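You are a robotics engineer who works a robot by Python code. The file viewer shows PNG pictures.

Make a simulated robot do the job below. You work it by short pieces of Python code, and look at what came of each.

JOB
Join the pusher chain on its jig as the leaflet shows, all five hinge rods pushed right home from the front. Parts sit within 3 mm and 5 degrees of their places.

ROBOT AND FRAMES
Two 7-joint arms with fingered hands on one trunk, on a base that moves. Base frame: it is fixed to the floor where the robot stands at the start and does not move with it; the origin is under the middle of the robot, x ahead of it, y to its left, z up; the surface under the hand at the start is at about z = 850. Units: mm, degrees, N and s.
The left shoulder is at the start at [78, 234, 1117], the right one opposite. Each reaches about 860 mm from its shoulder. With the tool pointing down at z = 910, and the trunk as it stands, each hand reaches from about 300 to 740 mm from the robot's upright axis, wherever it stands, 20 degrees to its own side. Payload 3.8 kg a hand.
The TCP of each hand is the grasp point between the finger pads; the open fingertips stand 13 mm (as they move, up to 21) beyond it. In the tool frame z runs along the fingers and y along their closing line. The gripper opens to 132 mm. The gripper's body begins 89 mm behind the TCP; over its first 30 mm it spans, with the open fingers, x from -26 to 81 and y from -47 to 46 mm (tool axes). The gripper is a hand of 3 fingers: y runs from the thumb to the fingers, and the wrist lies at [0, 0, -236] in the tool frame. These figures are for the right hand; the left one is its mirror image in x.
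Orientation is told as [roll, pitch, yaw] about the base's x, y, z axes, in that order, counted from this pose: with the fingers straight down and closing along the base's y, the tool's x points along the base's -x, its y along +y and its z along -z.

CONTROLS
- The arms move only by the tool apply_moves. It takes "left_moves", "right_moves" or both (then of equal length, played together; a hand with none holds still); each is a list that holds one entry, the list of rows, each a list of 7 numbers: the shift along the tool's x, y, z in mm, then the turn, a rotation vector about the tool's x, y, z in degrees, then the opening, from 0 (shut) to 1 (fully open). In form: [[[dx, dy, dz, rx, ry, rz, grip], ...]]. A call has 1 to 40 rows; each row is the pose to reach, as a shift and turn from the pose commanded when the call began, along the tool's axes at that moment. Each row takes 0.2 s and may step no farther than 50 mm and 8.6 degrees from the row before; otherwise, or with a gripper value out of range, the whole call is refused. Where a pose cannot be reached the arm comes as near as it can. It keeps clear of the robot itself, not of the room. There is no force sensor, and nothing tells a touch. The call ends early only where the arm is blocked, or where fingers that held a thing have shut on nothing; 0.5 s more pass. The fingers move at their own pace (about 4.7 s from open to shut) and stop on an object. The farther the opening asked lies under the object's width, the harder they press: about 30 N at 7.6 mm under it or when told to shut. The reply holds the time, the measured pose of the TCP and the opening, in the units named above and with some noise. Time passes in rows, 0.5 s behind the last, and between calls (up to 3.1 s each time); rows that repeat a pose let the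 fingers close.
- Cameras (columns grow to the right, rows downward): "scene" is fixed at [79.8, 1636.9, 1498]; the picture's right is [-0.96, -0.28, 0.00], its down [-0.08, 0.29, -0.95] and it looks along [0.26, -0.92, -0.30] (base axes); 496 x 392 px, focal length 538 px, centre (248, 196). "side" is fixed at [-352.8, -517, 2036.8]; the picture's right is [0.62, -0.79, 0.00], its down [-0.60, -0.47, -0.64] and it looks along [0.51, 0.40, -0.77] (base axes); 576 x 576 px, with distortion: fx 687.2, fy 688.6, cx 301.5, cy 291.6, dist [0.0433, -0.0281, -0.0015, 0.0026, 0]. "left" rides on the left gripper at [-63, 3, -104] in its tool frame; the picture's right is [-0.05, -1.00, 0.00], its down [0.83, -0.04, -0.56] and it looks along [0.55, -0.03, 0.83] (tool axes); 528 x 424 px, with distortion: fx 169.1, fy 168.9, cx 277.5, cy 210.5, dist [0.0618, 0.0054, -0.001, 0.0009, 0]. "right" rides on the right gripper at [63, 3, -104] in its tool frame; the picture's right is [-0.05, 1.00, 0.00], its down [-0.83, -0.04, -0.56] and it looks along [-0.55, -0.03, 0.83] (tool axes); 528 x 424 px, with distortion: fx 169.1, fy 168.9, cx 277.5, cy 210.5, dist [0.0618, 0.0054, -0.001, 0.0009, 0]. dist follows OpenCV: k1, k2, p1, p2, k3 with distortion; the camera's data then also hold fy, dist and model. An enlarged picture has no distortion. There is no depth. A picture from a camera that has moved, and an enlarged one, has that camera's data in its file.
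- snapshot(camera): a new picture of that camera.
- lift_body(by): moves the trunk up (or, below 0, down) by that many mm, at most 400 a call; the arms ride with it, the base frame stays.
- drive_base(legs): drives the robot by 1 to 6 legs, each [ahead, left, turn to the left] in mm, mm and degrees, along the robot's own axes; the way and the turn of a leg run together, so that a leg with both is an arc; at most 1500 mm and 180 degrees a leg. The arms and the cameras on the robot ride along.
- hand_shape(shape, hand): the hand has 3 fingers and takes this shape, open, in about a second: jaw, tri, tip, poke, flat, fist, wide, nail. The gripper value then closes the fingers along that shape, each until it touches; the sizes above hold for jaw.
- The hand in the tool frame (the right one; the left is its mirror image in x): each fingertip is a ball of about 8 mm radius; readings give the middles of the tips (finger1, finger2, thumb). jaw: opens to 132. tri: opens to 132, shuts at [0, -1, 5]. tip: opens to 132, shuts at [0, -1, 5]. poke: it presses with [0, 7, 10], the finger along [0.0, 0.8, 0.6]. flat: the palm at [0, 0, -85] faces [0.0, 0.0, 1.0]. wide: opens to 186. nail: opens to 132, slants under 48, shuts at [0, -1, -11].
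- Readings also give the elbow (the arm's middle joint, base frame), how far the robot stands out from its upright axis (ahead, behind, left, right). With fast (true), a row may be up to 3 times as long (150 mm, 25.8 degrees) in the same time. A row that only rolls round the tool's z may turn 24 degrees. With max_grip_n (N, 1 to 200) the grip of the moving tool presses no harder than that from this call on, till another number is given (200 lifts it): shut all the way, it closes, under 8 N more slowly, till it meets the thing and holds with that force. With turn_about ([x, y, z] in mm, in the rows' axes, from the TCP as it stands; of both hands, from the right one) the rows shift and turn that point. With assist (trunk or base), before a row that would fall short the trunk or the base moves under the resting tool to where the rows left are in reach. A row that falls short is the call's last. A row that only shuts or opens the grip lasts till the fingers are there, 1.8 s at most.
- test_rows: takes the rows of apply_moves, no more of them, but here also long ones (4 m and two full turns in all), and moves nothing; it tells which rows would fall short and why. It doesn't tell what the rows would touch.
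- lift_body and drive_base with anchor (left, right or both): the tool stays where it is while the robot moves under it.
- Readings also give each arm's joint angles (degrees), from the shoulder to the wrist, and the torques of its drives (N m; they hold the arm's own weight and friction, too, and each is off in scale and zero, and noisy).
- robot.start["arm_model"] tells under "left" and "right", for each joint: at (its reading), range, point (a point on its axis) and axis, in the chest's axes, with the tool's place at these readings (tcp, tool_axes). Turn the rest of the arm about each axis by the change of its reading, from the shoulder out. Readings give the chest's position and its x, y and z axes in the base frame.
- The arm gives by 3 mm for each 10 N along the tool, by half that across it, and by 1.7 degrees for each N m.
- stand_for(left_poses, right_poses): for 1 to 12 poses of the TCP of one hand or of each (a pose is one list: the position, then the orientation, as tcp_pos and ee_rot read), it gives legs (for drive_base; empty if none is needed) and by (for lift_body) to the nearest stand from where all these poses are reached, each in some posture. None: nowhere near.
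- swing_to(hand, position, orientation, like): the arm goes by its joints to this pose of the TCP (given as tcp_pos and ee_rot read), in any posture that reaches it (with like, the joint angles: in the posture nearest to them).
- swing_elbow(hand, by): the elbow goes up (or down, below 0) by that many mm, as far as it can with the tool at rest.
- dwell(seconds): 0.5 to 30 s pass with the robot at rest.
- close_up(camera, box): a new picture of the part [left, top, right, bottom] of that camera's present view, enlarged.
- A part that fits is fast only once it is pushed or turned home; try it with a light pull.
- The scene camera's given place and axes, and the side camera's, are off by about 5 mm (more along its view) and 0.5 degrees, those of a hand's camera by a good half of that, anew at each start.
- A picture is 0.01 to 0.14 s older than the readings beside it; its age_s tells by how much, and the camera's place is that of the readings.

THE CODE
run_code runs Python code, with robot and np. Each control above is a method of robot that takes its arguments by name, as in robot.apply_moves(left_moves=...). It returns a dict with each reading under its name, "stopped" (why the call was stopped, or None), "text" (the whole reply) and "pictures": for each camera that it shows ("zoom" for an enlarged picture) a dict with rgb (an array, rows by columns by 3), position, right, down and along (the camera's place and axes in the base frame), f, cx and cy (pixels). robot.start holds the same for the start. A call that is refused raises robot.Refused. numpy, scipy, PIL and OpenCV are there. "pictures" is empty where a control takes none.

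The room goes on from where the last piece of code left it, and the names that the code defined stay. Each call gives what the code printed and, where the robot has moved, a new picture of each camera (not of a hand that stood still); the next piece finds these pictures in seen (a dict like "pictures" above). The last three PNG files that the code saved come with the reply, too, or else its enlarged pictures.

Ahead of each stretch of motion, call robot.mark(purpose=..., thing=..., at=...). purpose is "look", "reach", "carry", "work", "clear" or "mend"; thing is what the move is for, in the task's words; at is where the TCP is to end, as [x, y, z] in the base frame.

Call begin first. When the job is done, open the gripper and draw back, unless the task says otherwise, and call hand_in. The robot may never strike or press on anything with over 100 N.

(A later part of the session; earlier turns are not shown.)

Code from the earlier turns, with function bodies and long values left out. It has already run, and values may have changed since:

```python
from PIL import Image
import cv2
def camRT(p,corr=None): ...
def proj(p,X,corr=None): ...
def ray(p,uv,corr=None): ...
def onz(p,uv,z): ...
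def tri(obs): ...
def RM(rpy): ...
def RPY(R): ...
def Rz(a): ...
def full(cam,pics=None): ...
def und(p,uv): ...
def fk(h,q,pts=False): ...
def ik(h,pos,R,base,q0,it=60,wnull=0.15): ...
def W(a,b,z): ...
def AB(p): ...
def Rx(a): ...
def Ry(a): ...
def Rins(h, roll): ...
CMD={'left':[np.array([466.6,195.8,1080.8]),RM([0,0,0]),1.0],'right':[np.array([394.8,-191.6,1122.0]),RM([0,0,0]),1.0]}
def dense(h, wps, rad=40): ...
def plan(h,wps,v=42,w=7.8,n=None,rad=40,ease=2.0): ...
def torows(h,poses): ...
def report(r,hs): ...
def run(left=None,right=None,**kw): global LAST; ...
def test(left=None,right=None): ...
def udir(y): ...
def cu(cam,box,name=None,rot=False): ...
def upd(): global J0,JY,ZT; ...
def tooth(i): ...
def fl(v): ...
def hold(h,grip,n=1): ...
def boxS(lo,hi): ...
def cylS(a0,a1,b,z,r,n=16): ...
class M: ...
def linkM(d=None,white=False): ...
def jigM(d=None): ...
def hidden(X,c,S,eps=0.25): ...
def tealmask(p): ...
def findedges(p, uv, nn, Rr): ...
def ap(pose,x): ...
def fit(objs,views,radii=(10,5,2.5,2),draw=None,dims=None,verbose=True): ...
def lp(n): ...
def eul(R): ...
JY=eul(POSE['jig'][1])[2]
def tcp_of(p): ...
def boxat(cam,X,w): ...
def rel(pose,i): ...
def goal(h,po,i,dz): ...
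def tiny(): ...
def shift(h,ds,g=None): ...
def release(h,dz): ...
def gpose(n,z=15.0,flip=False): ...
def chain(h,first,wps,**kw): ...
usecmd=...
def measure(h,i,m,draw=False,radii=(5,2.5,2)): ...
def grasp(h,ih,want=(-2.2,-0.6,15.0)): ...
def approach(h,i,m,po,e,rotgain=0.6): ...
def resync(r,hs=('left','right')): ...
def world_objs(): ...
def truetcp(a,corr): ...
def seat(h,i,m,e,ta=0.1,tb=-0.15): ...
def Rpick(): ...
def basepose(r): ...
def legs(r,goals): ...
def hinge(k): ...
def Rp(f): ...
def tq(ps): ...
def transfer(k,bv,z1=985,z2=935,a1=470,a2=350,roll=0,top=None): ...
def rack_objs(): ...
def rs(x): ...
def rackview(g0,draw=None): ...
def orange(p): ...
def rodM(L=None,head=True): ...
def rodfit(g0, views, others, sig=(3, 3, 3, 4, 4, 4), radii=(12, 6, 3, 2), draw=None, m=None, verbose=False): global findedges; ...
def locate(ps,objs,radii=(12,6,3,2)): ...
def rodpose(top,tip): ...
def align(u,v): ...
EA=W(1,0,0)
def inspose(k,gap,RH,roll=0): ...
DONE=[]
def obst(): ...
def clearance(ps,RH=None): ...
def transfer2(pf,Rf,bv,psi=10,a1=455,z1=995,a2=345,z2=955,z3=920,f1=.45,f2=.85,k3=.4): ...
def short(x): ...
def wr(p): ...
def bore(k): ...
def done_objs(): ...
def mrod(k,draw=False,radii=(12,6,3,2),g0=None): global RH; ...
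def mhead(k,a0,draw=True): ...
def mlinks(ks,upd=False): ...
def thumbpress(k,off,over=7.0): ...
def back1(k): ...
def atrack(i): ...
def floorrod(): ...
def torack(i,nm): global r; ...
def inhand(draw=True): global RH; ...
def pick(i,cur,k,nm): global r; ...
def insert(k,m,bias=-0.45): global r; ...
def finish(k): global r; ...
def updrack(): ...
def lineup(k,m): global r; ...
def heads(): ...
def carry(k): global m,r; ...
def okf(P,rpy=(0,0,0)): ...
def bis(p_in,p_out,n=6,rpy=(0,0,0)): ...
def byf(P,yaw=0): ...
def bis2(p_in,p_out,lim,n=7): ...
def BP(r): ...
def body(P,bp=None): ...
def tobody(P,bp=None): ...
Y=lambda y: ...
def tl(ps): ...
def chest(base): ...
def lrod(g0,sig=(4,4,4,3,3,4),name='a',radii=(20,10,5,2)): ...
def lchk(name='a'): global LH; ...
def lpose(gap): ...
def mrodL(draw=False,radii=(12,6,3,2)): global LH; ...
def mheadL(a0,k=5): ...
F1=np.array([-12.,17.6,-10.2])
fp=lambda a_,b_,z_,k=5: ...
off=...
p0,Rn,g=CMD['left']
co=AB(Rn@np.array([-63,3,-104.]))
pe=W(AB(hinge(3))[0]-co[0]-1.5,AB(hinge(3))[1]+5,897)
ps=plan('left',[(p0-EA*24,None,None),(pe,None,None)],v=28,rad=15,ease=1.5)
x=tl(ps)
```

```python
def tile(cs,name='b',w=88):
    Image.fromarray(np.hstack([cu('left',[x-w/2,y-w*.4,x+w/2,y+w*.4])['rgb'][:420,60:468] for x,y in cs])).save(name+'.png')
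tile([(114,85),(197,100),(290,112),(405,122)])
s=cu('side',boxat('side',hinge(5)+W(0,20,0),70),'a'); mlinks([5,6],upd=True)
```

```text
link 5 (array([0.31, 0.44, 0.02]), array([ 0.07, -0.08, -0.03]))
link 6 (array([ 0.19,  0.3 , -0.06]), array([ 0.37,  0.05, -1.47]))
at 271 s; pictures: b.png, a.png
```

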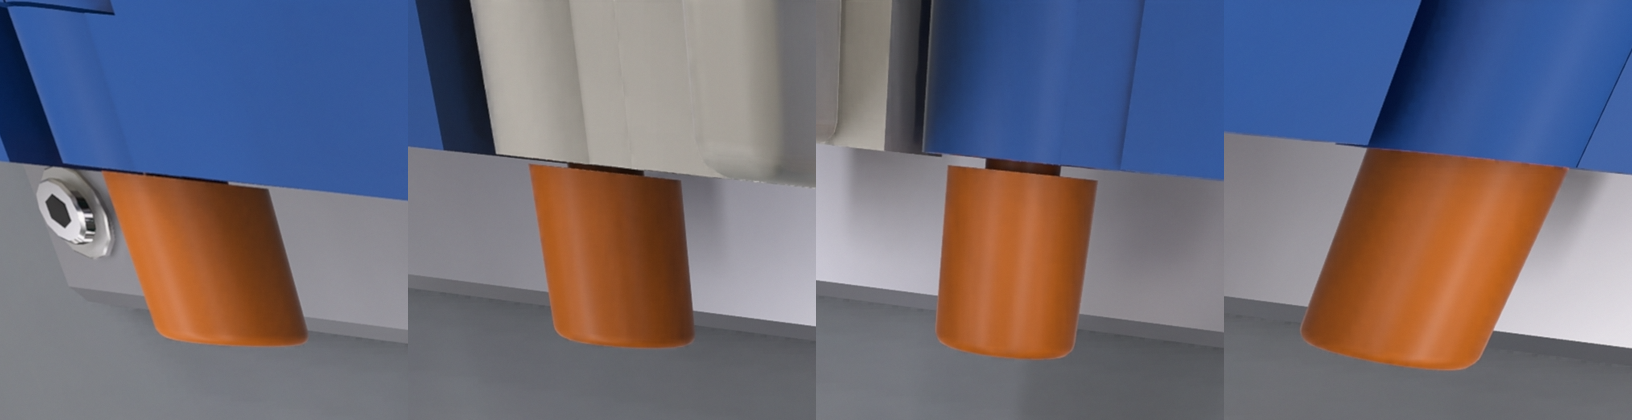

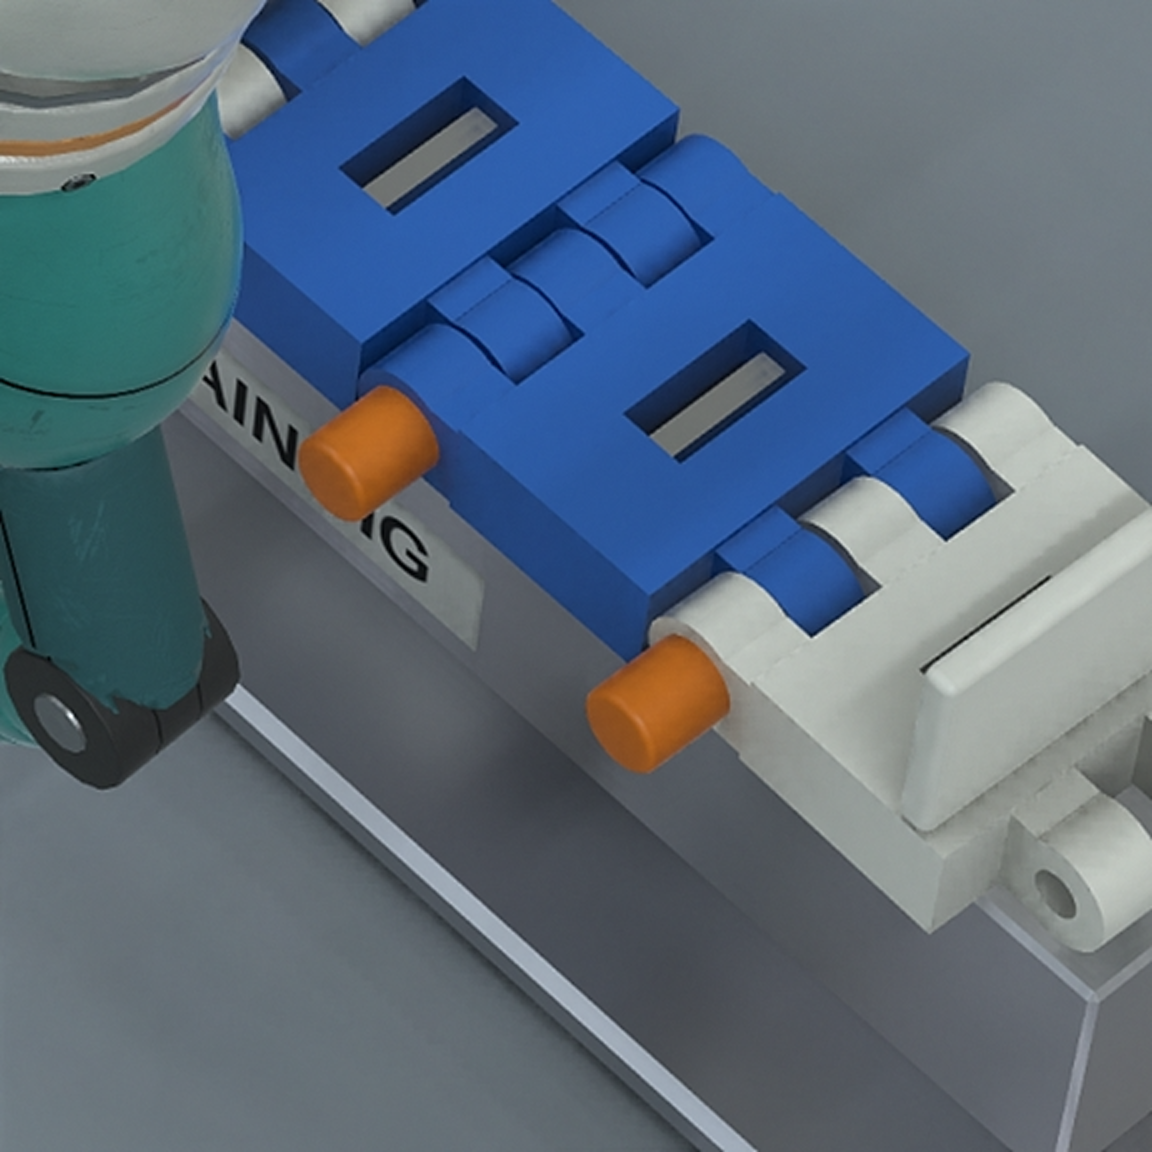

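```python
print(AB(off))
ps=plan('left',[(fp(-31,0.3,0,3),None,None),(fp(-24,0.3,0,3),None,None)],v=16,rad=6,ease=1)+[(fp(a_,0.3,0,3),Rn,g) for a_ in (-21.3,-19.9)]
x=tl(ps); print(x,[fl(AB(p+R_@F1+off-bore(3))) for p,R_,_ in ps])
if x=='ok':
    robot.mark(purpose='work',thing='hinge rod in hinge 3',at=fl(ps[-1][0]))
    r=run(left=ps); hd,off3=mheadL(-13,3)
```

```text
[-0.81 -1.5   1.68]
ok [[-46.6, 14.3, 3.7], [-38.4, 6.9, 1.8], [-29.5, 0.6, 0.1], [-24.0, 0.3, 0.0], [-21.3, 0.3, 0.0], [-19.9, 0.3, 0.0]]
t 272.9 stopped: None chest [-164.0, -332.3, 1106.3]
left cmd [348.5  -65.34 892.26] [15.13 -2.5  -9.3 ] read [349.2, -66.8, 892.2] [15.4, -2.4, -9.3] open 17.7
  tips [[-11.3, 16.9, -9.8], [12.0, 17.2, -10.0], [-0.5, -19.3, -12.5]] q [-44.1, 122.6, 57.5, 110.4, -86.7, 79.4, -38.3] tq [9.1, 2.24, 4.05, -0.29, -0.25, -0.15, 0.23] elb [153.9, 95.3, 1217.9]
fit: [('le', 0, 25, 26, 0.27), ('sc', 0, 11, 12, 0.19)]
head top [-12.49  -0.19  -0.04] in tool [-19.63  17.64 -11.2 ] tcp-cmd [-1.04 -1.94  0.35] tcp [-31.07 -14.78 -16.28] tips [array([-20.73,  -0.78,  -1.91]), array([-44.02,  -1.24,  -2.54]), array([-30.19, -36.69,  -9.34])]
at 273 s; pictures: scene, left, side, a.png, b.png, c.png
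```

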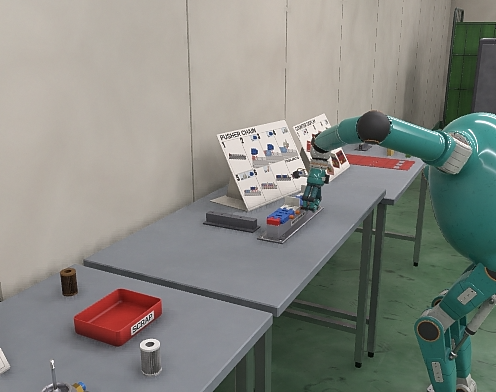

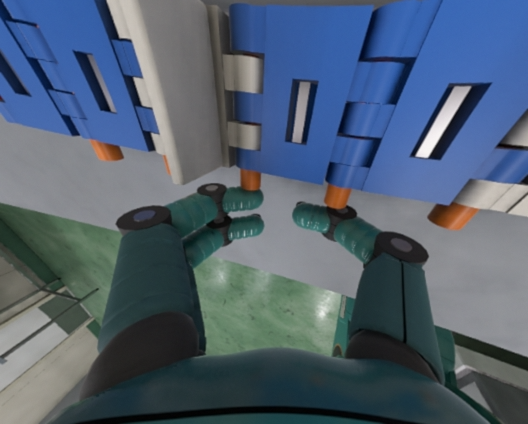

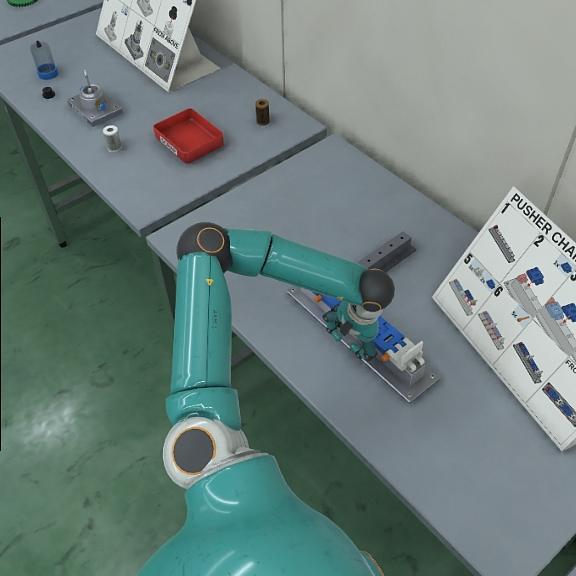

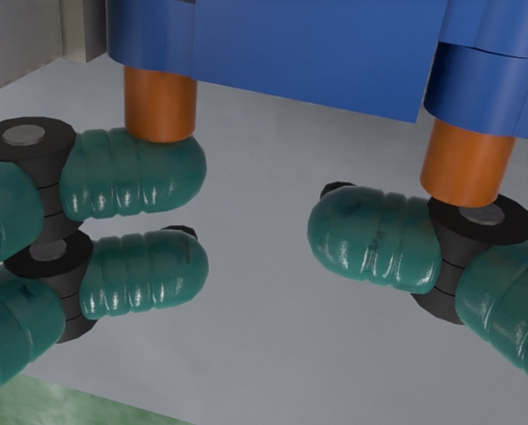

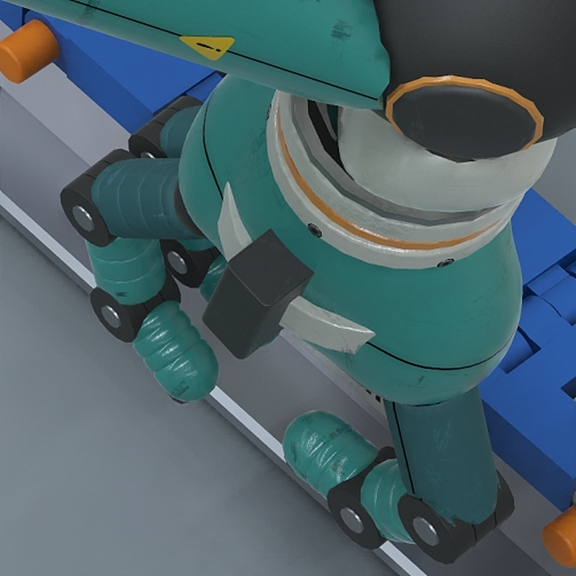

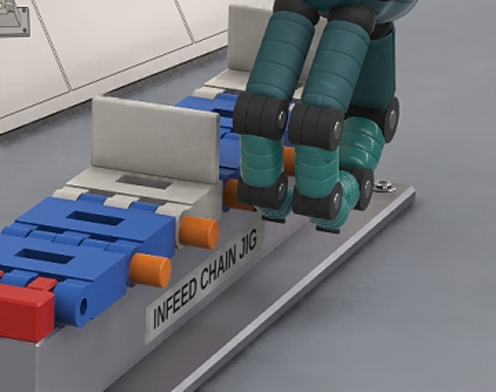

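```python
ps=plan('left',[(fp(-32,2,.5,3),None,None),(fp(-32,-1,.8,2),None,None),(fp(-24,.3,.8,2),None,None)],v=18,rad=6,ease=1)+[(fp(a_,0.3,.8,2),Rn,g) for a_ in (-21.3,-20.2)]
x=tl(ps); print(x,[fl(AB(p+R_@F1+off-bore(2))) for p,R_,_ in ps])
if x=='ok':
    robot.mark(purpose='work',thing='hinge rod in hinge 2',at=fl(ps[-1][0]))
    r=run(left=ps); hd,off3=mheadL(-13,2)
```

```text
ok [[-27.8, -48.5, 0.3], [-31.9, -34.2, 0.6], [-32.0, -18.2, 0.7], [-31.0, -2.4, 0.8], [-24.0, 0.3, 0.8], [-21.3, 0.3, 0.8], [-20.2, 0.3, 0.8]]
t 274.7 stopped: None chest [-164.0, -332.2, 1106.3]
left cmd [357.59 -16.09 893.06] [15.13 -2.5  -9.3 ] read [357.8, -16.2, 893.8] [15.5, -2.3, -9.3] open 18.4
  tips [[-11.8, 17.7, -11.0], [12.0, 17.2, -10.0], [-0.5, -19.3, -12.5]] q [-42.5, 116.3, 55.1, 108.1, -88.6, 80.1, -46.1] tq [8.13, 4.25, 3.91, -0.74, -0.04, -0.23, 0.22] elb [131.4, 122.8, 1209.9]
fit: [('le', 0, 24, 26, 0.31), ('sc', 0, 25, 27, 0.16)]
head top [-12.75  -0.34  -0.2 ] in tool [-19.79  16.54  -9.41] tcp-cmd [-1.27 -1.45  1.36] tcp [-31.6  -14.3  -14.47] tips [array([-20.82,   0.14,   1.31]), array([-44.55,  -0.72,  -0.76]), array([-30.79, -36.21,  -7.54])]
at 275 s; pictures: scene, left, side, a.png, b.png, c.png
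```

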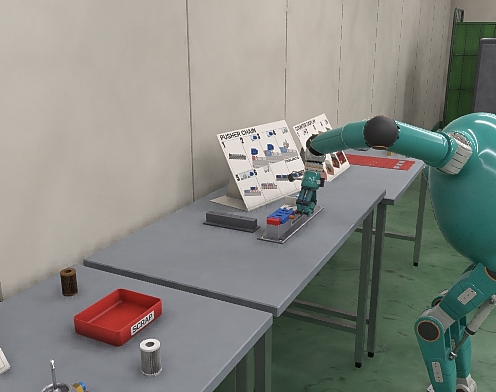

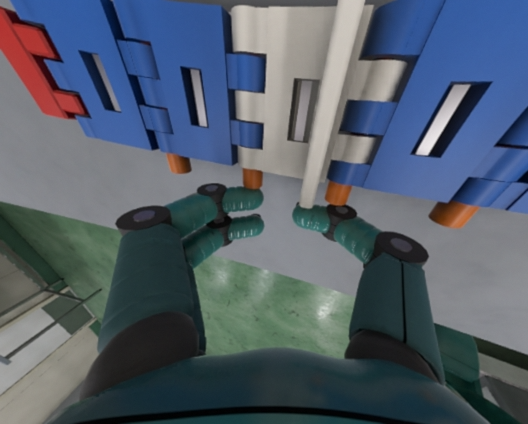

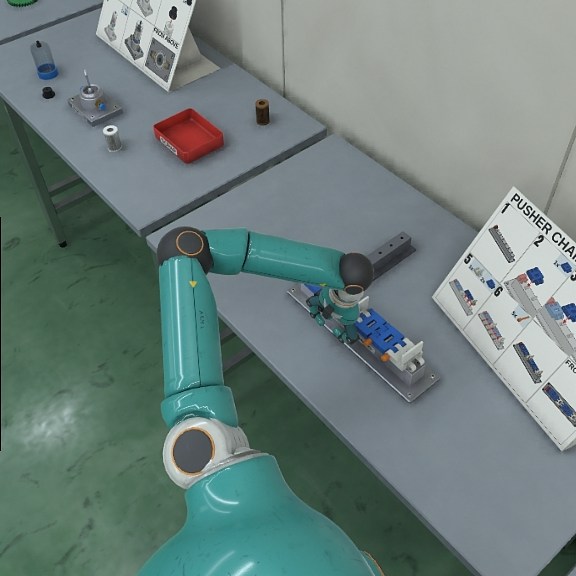

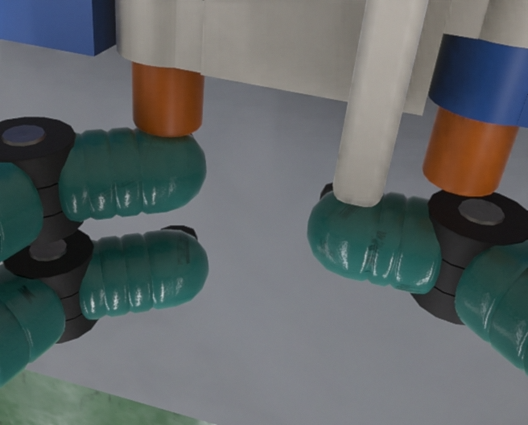

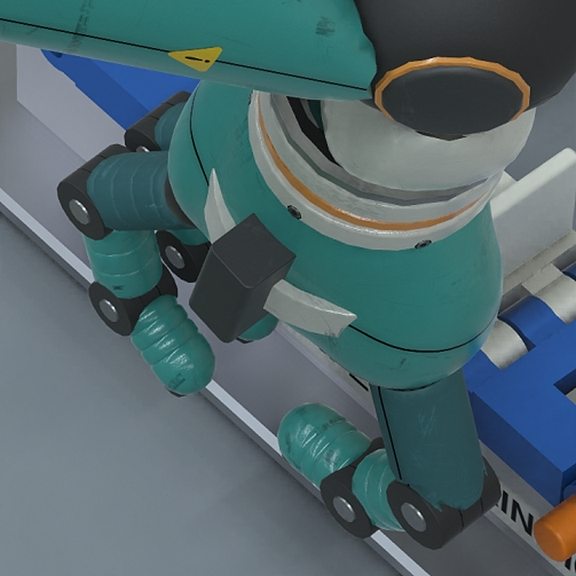

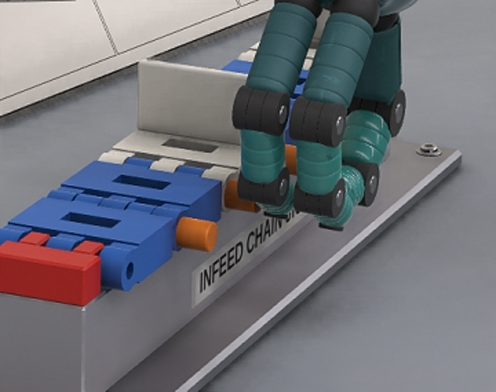

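```python
p0,Rn,g=CMD['left']; Re=RM([0,0,JY]); co=AB(Re@np.array([-63,3,-104.]))
pe=W(AB(hinge(3))[0]-co[0]-1.0,AB(hinge(3))[1]+5,950)
ps=plan('left',[(p0-EA*22,None,None),(pe,Re,.5)],v=26,rad=12,ease=1.5); x=tl(ps); print(x,len(ps),AB(pe))
if x=='ok':
    robot.mark(purpose='clear',thing='pusher chain',at=fl(pe))
    r=run(left=ps)
    pf=r['pictures'].get('left') or robot.snapshot(camera='left')['pictures']['left']; pf['cam']='left'
    n_,lab,st,ce=cv2.connectedComponentsWithStats(orange(pf).astype(np.uint8)); cs=sorted([tuple(c_) for c_,s_ in zip(ce[1:],st[1:]) if s_[4]>60]); print(cs)
    tile([(x_,y_-6) for x_,y_ in cs][:5])
```

```text
ok 5 [320.38  19.71 950.  ]
t 276.7 stopped: None chest [-163.9, -332.3, 1106.3]
left cmd [318.3  -41.43 950.  ] [  0.     0.   -10.94] read [319.2, -43.6, 952.1] [0.1, 0.0, -10.9] open 66.4
  tips [[-12.3, 40.9, 2.0], [12.0, 41.0, 2.0], [0.0, -41.7, -0.4]] q [-34.3, 106.5, 60.9, 110.1, -74.6, 87.4, -54.1] tq [6.69, 6.36, 4.21, -0.9, 0.17, -0.17, 0.16] elb [95.9, 153.6, 1195.6]
[(np.float64(141.95196506550218), np.float64(95.69650655021834)), (np.float64(216.24043715846994), np.float64(102.93442622950819)), (np.float64(284.4617737003058), np.float64(107.48929663608563)), (np.float64(352.5562130177515), np.float64(110.71005917159763)), (np.float64(422.8758949880668), np.float64(110.20286396181385))]
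at 277 s; pictures: scene, left, side
```

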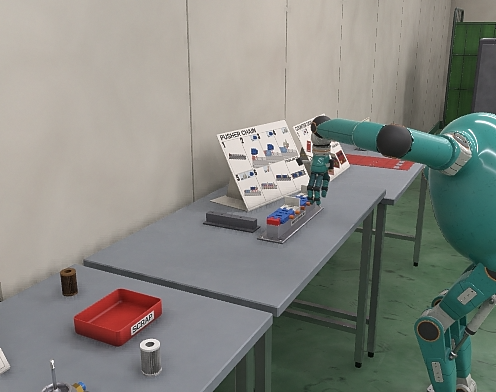

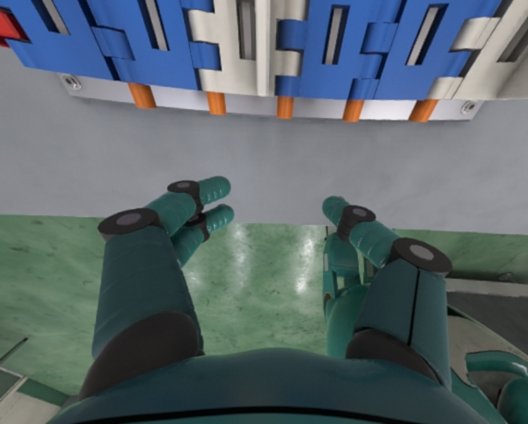

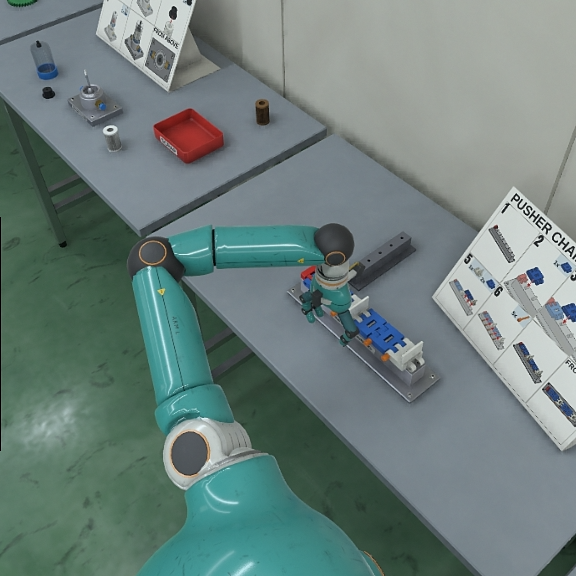

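```python
w=80
T=[cu('left',[x_-w/2,y_-6-w*.4,x_+w/2,y_-6+w*.4])['rgb'][90:370,130:400] for x_,y_ in cs]
Image.fromarray(np.hstack(T)).save('a.png')
c=cu('scene',[210,110,330,205],'b'); s=cu('side',[420,185,576,450],'c')
```

```text
at 277 s; pictures: a.png, b.png, c.png
```

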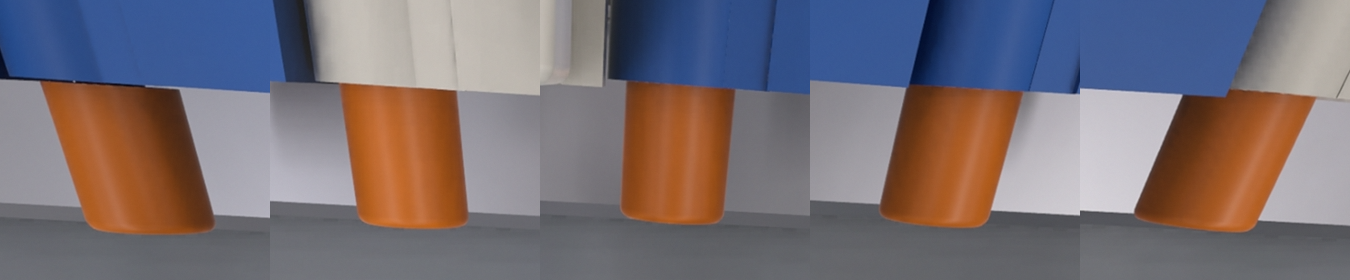

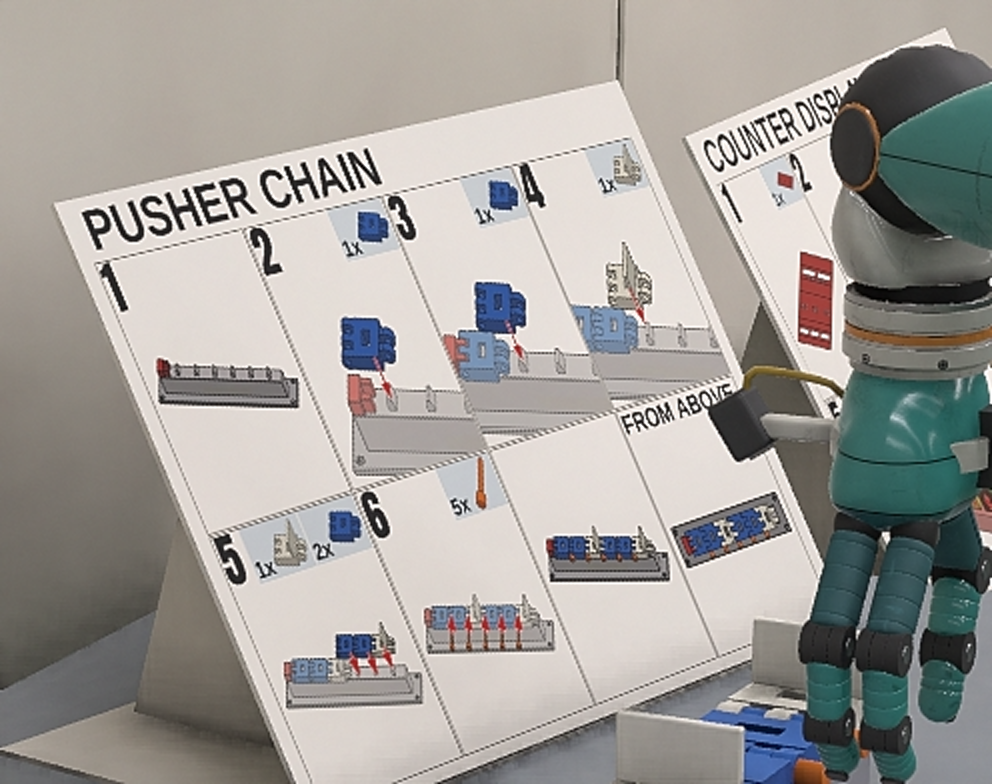

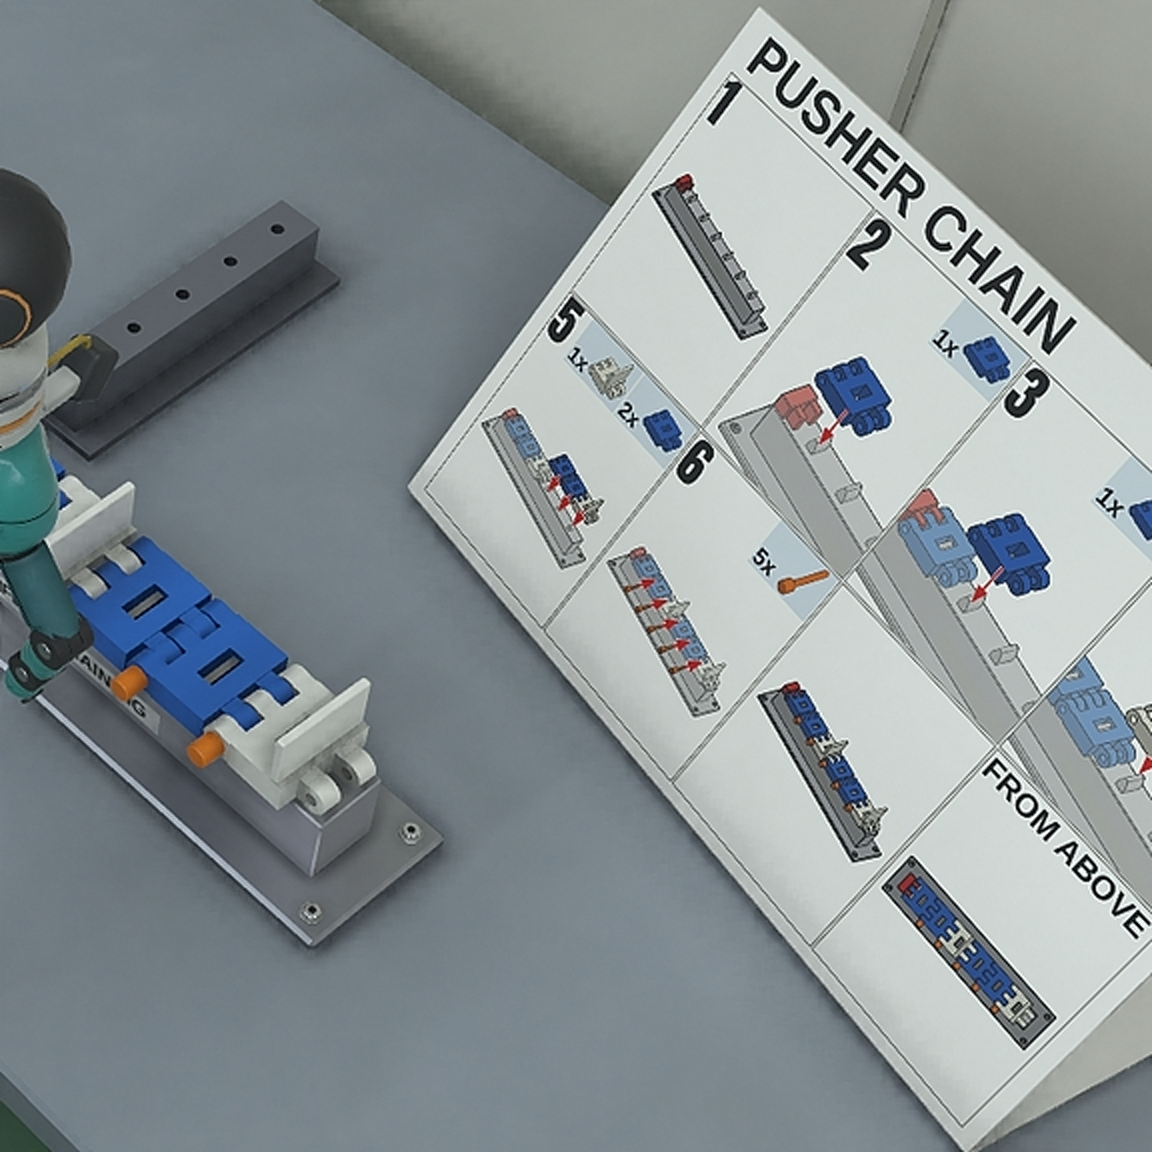

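```python
pe=W(245,165,1000)
ps=plan('left',[(pe,None,1.0)],v=36,ease=2); x=tl(ps); print(x,len(ps))
if x=='ok':
    robot.mark(purpose='clear',thing='pusher chain',at=fl(pe))
    r=run(left=ps,right=[(CMD['right'][0],CMD['right'][1],.65)])
    mlinks([1,2,3],upd=True); mlinks([4,5,6],upd=True); heads()
    s=cu('side',boxat('side',hinge(3)+EA*20,160),'a'); c=cu('scene',boxat('scene',hinge(3)+EA*15,80),'b')
```

```text
ok 7
t 278.6 stopped: None chest [-163.8, -332.3, 1106.3]
left cmd [ 271.85  115.52 1000.  ] [  0.     0.   -10.94] read [272.6, 114.5, 1002.1] [0.1, 0.0, -10.8] open 131.9
  tips [[-11.7, 73.7, 4.8], [12.3, 74.3, 4.5], [0.1, -76.1, 4.2]] q [-39.8, 85.8, 78.4, 103.6, -80.0, 106.3, -76.8] tq [2.22, 7.07, 4.17, 0.15, -0.06, -0.13, 0.18] elb [1.7, 202.8, 1150.5]
right cmd [-194.7 -940.8  924.8] [-167.    89.4  -21.5] read [-194.6, -940.2, 926.3] [-166.9, 89.3, -21.3] open 82.8
  tips [[12.4, 50.4, 5.3], [-12.2, 50.7, 5.4], [-0.5, -50.9, 3.8]] q [-15.8, 0.1, 72.3, 125.3, 111.4, -47.2, 26.6] tq [-5.51, 2.93, 3.48, 3.81, 0.53, 0.35, 0.02] elb [-427.1, -521.5, 844.3]
link 1 (array([-0.08, -0.11,  0.01]), array([ 0.01,  0.02, -0.35]))
link 2 (array([ 0.02, -0.05,  0.01]), array([ 0.01, -0.02, -0.38]))
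link 3 (array([ 0.04,  0.05, -0.  ]), array([ 0.2 ,  0.01, -0.25]))
link 4 (array([ 0.16, -0.16,  0.1 ]), array([-0.32, -0.09, -1.01]))
link 5 (array([0.24, 0.43, 0.05]), array([ 0.08, -0.05,  0.06]))
link 6 (array([ 0.16,  0.28, -0.01]), array([ 0.3 ,  0.03, -1.51]))
head 1 from link face [-13.08  -0.2   -0.41] from nominal -12.9 [0.06 0.05 0.07]
head 2 from link face [-12.73  -0.09  -0.46] from nominal -12.58 [0.06 0.06 0.08]
head 3 from link face [-12.84   0.15  -0.36] from nominal -12.25 [0.07 0.05 0.07]
head 4 from link face [-12.8   -0.29  -0.36] from nominal -12.59 [0.06 0.05 0.07]
head 5 from link face [-12.84   0.15  -0.37] from nominal -12.02 [0.09 0.06 0.13]
at 279 s; pictures: scene, right, left, side, a.png, b.png
```

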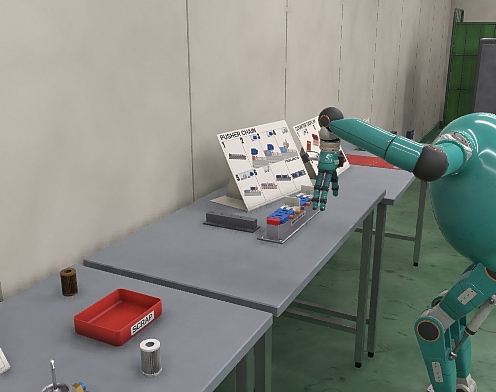

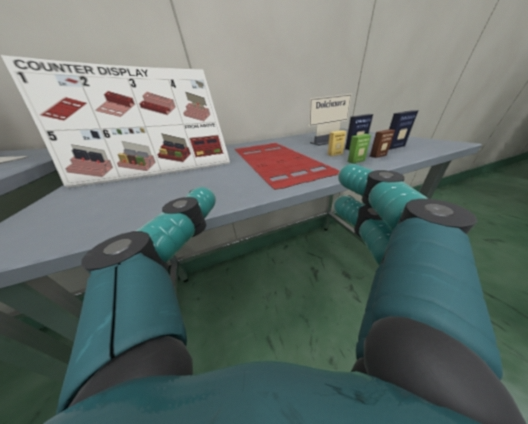

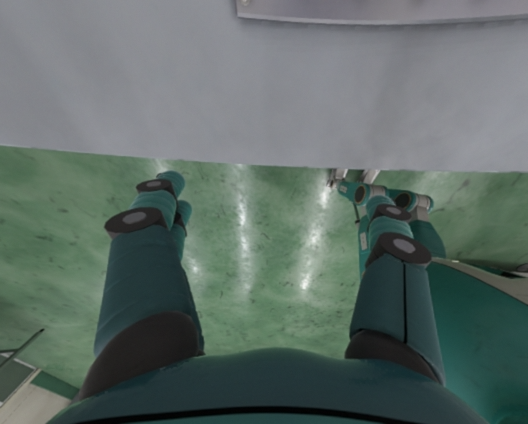

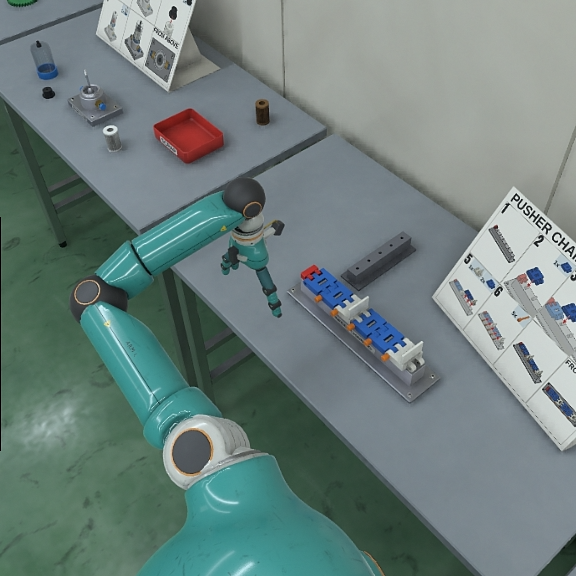

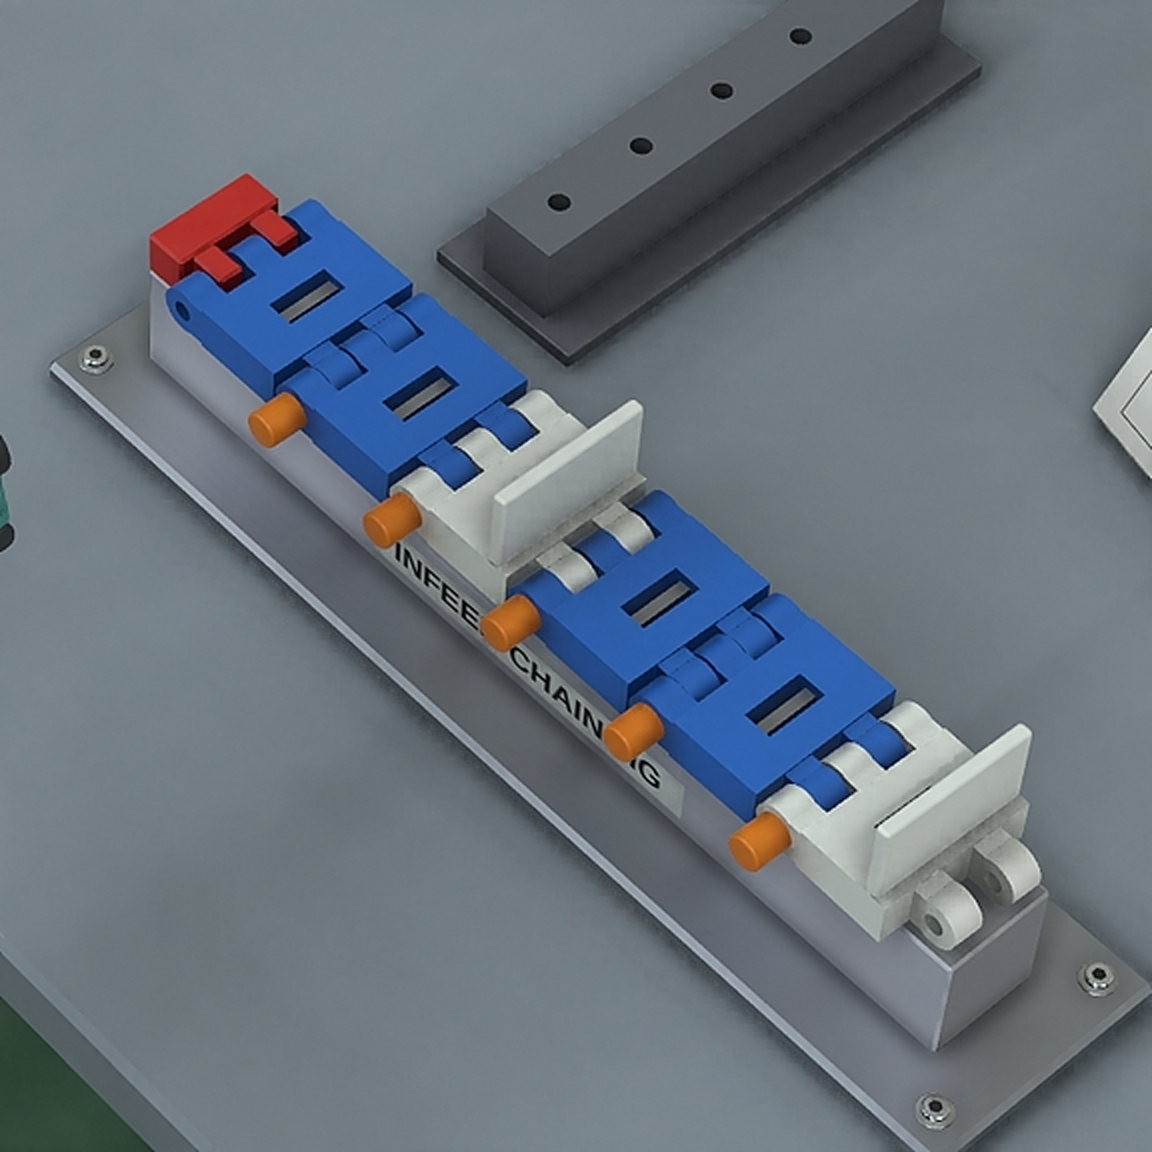

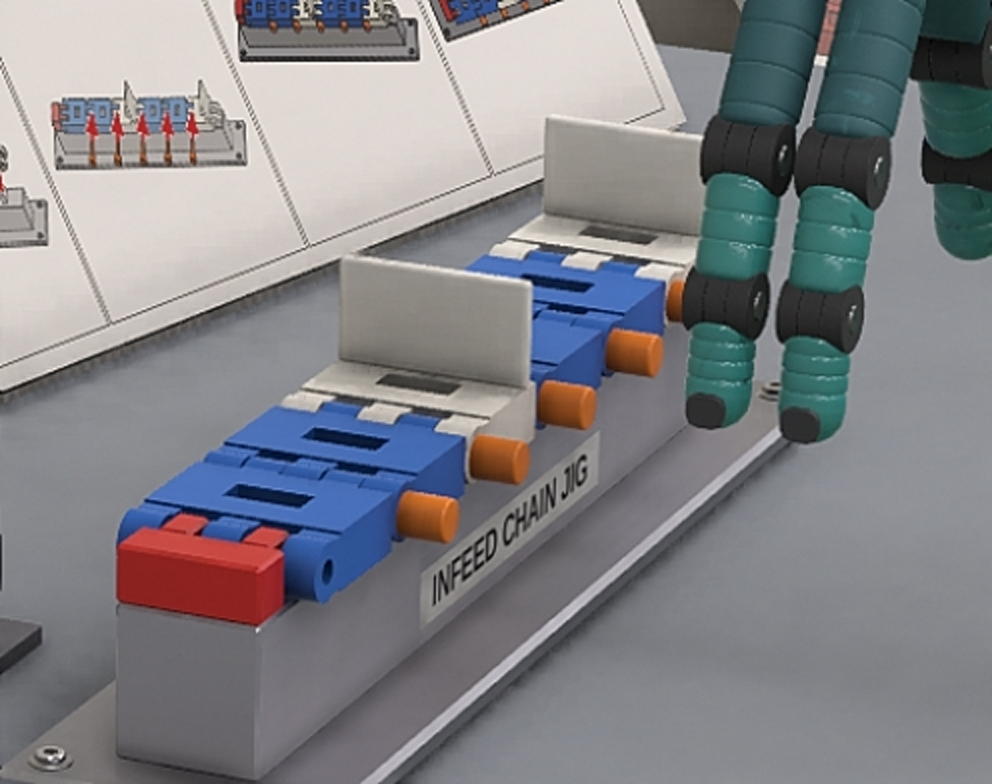

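Request:
hand_in()

```text
Handed in.
```

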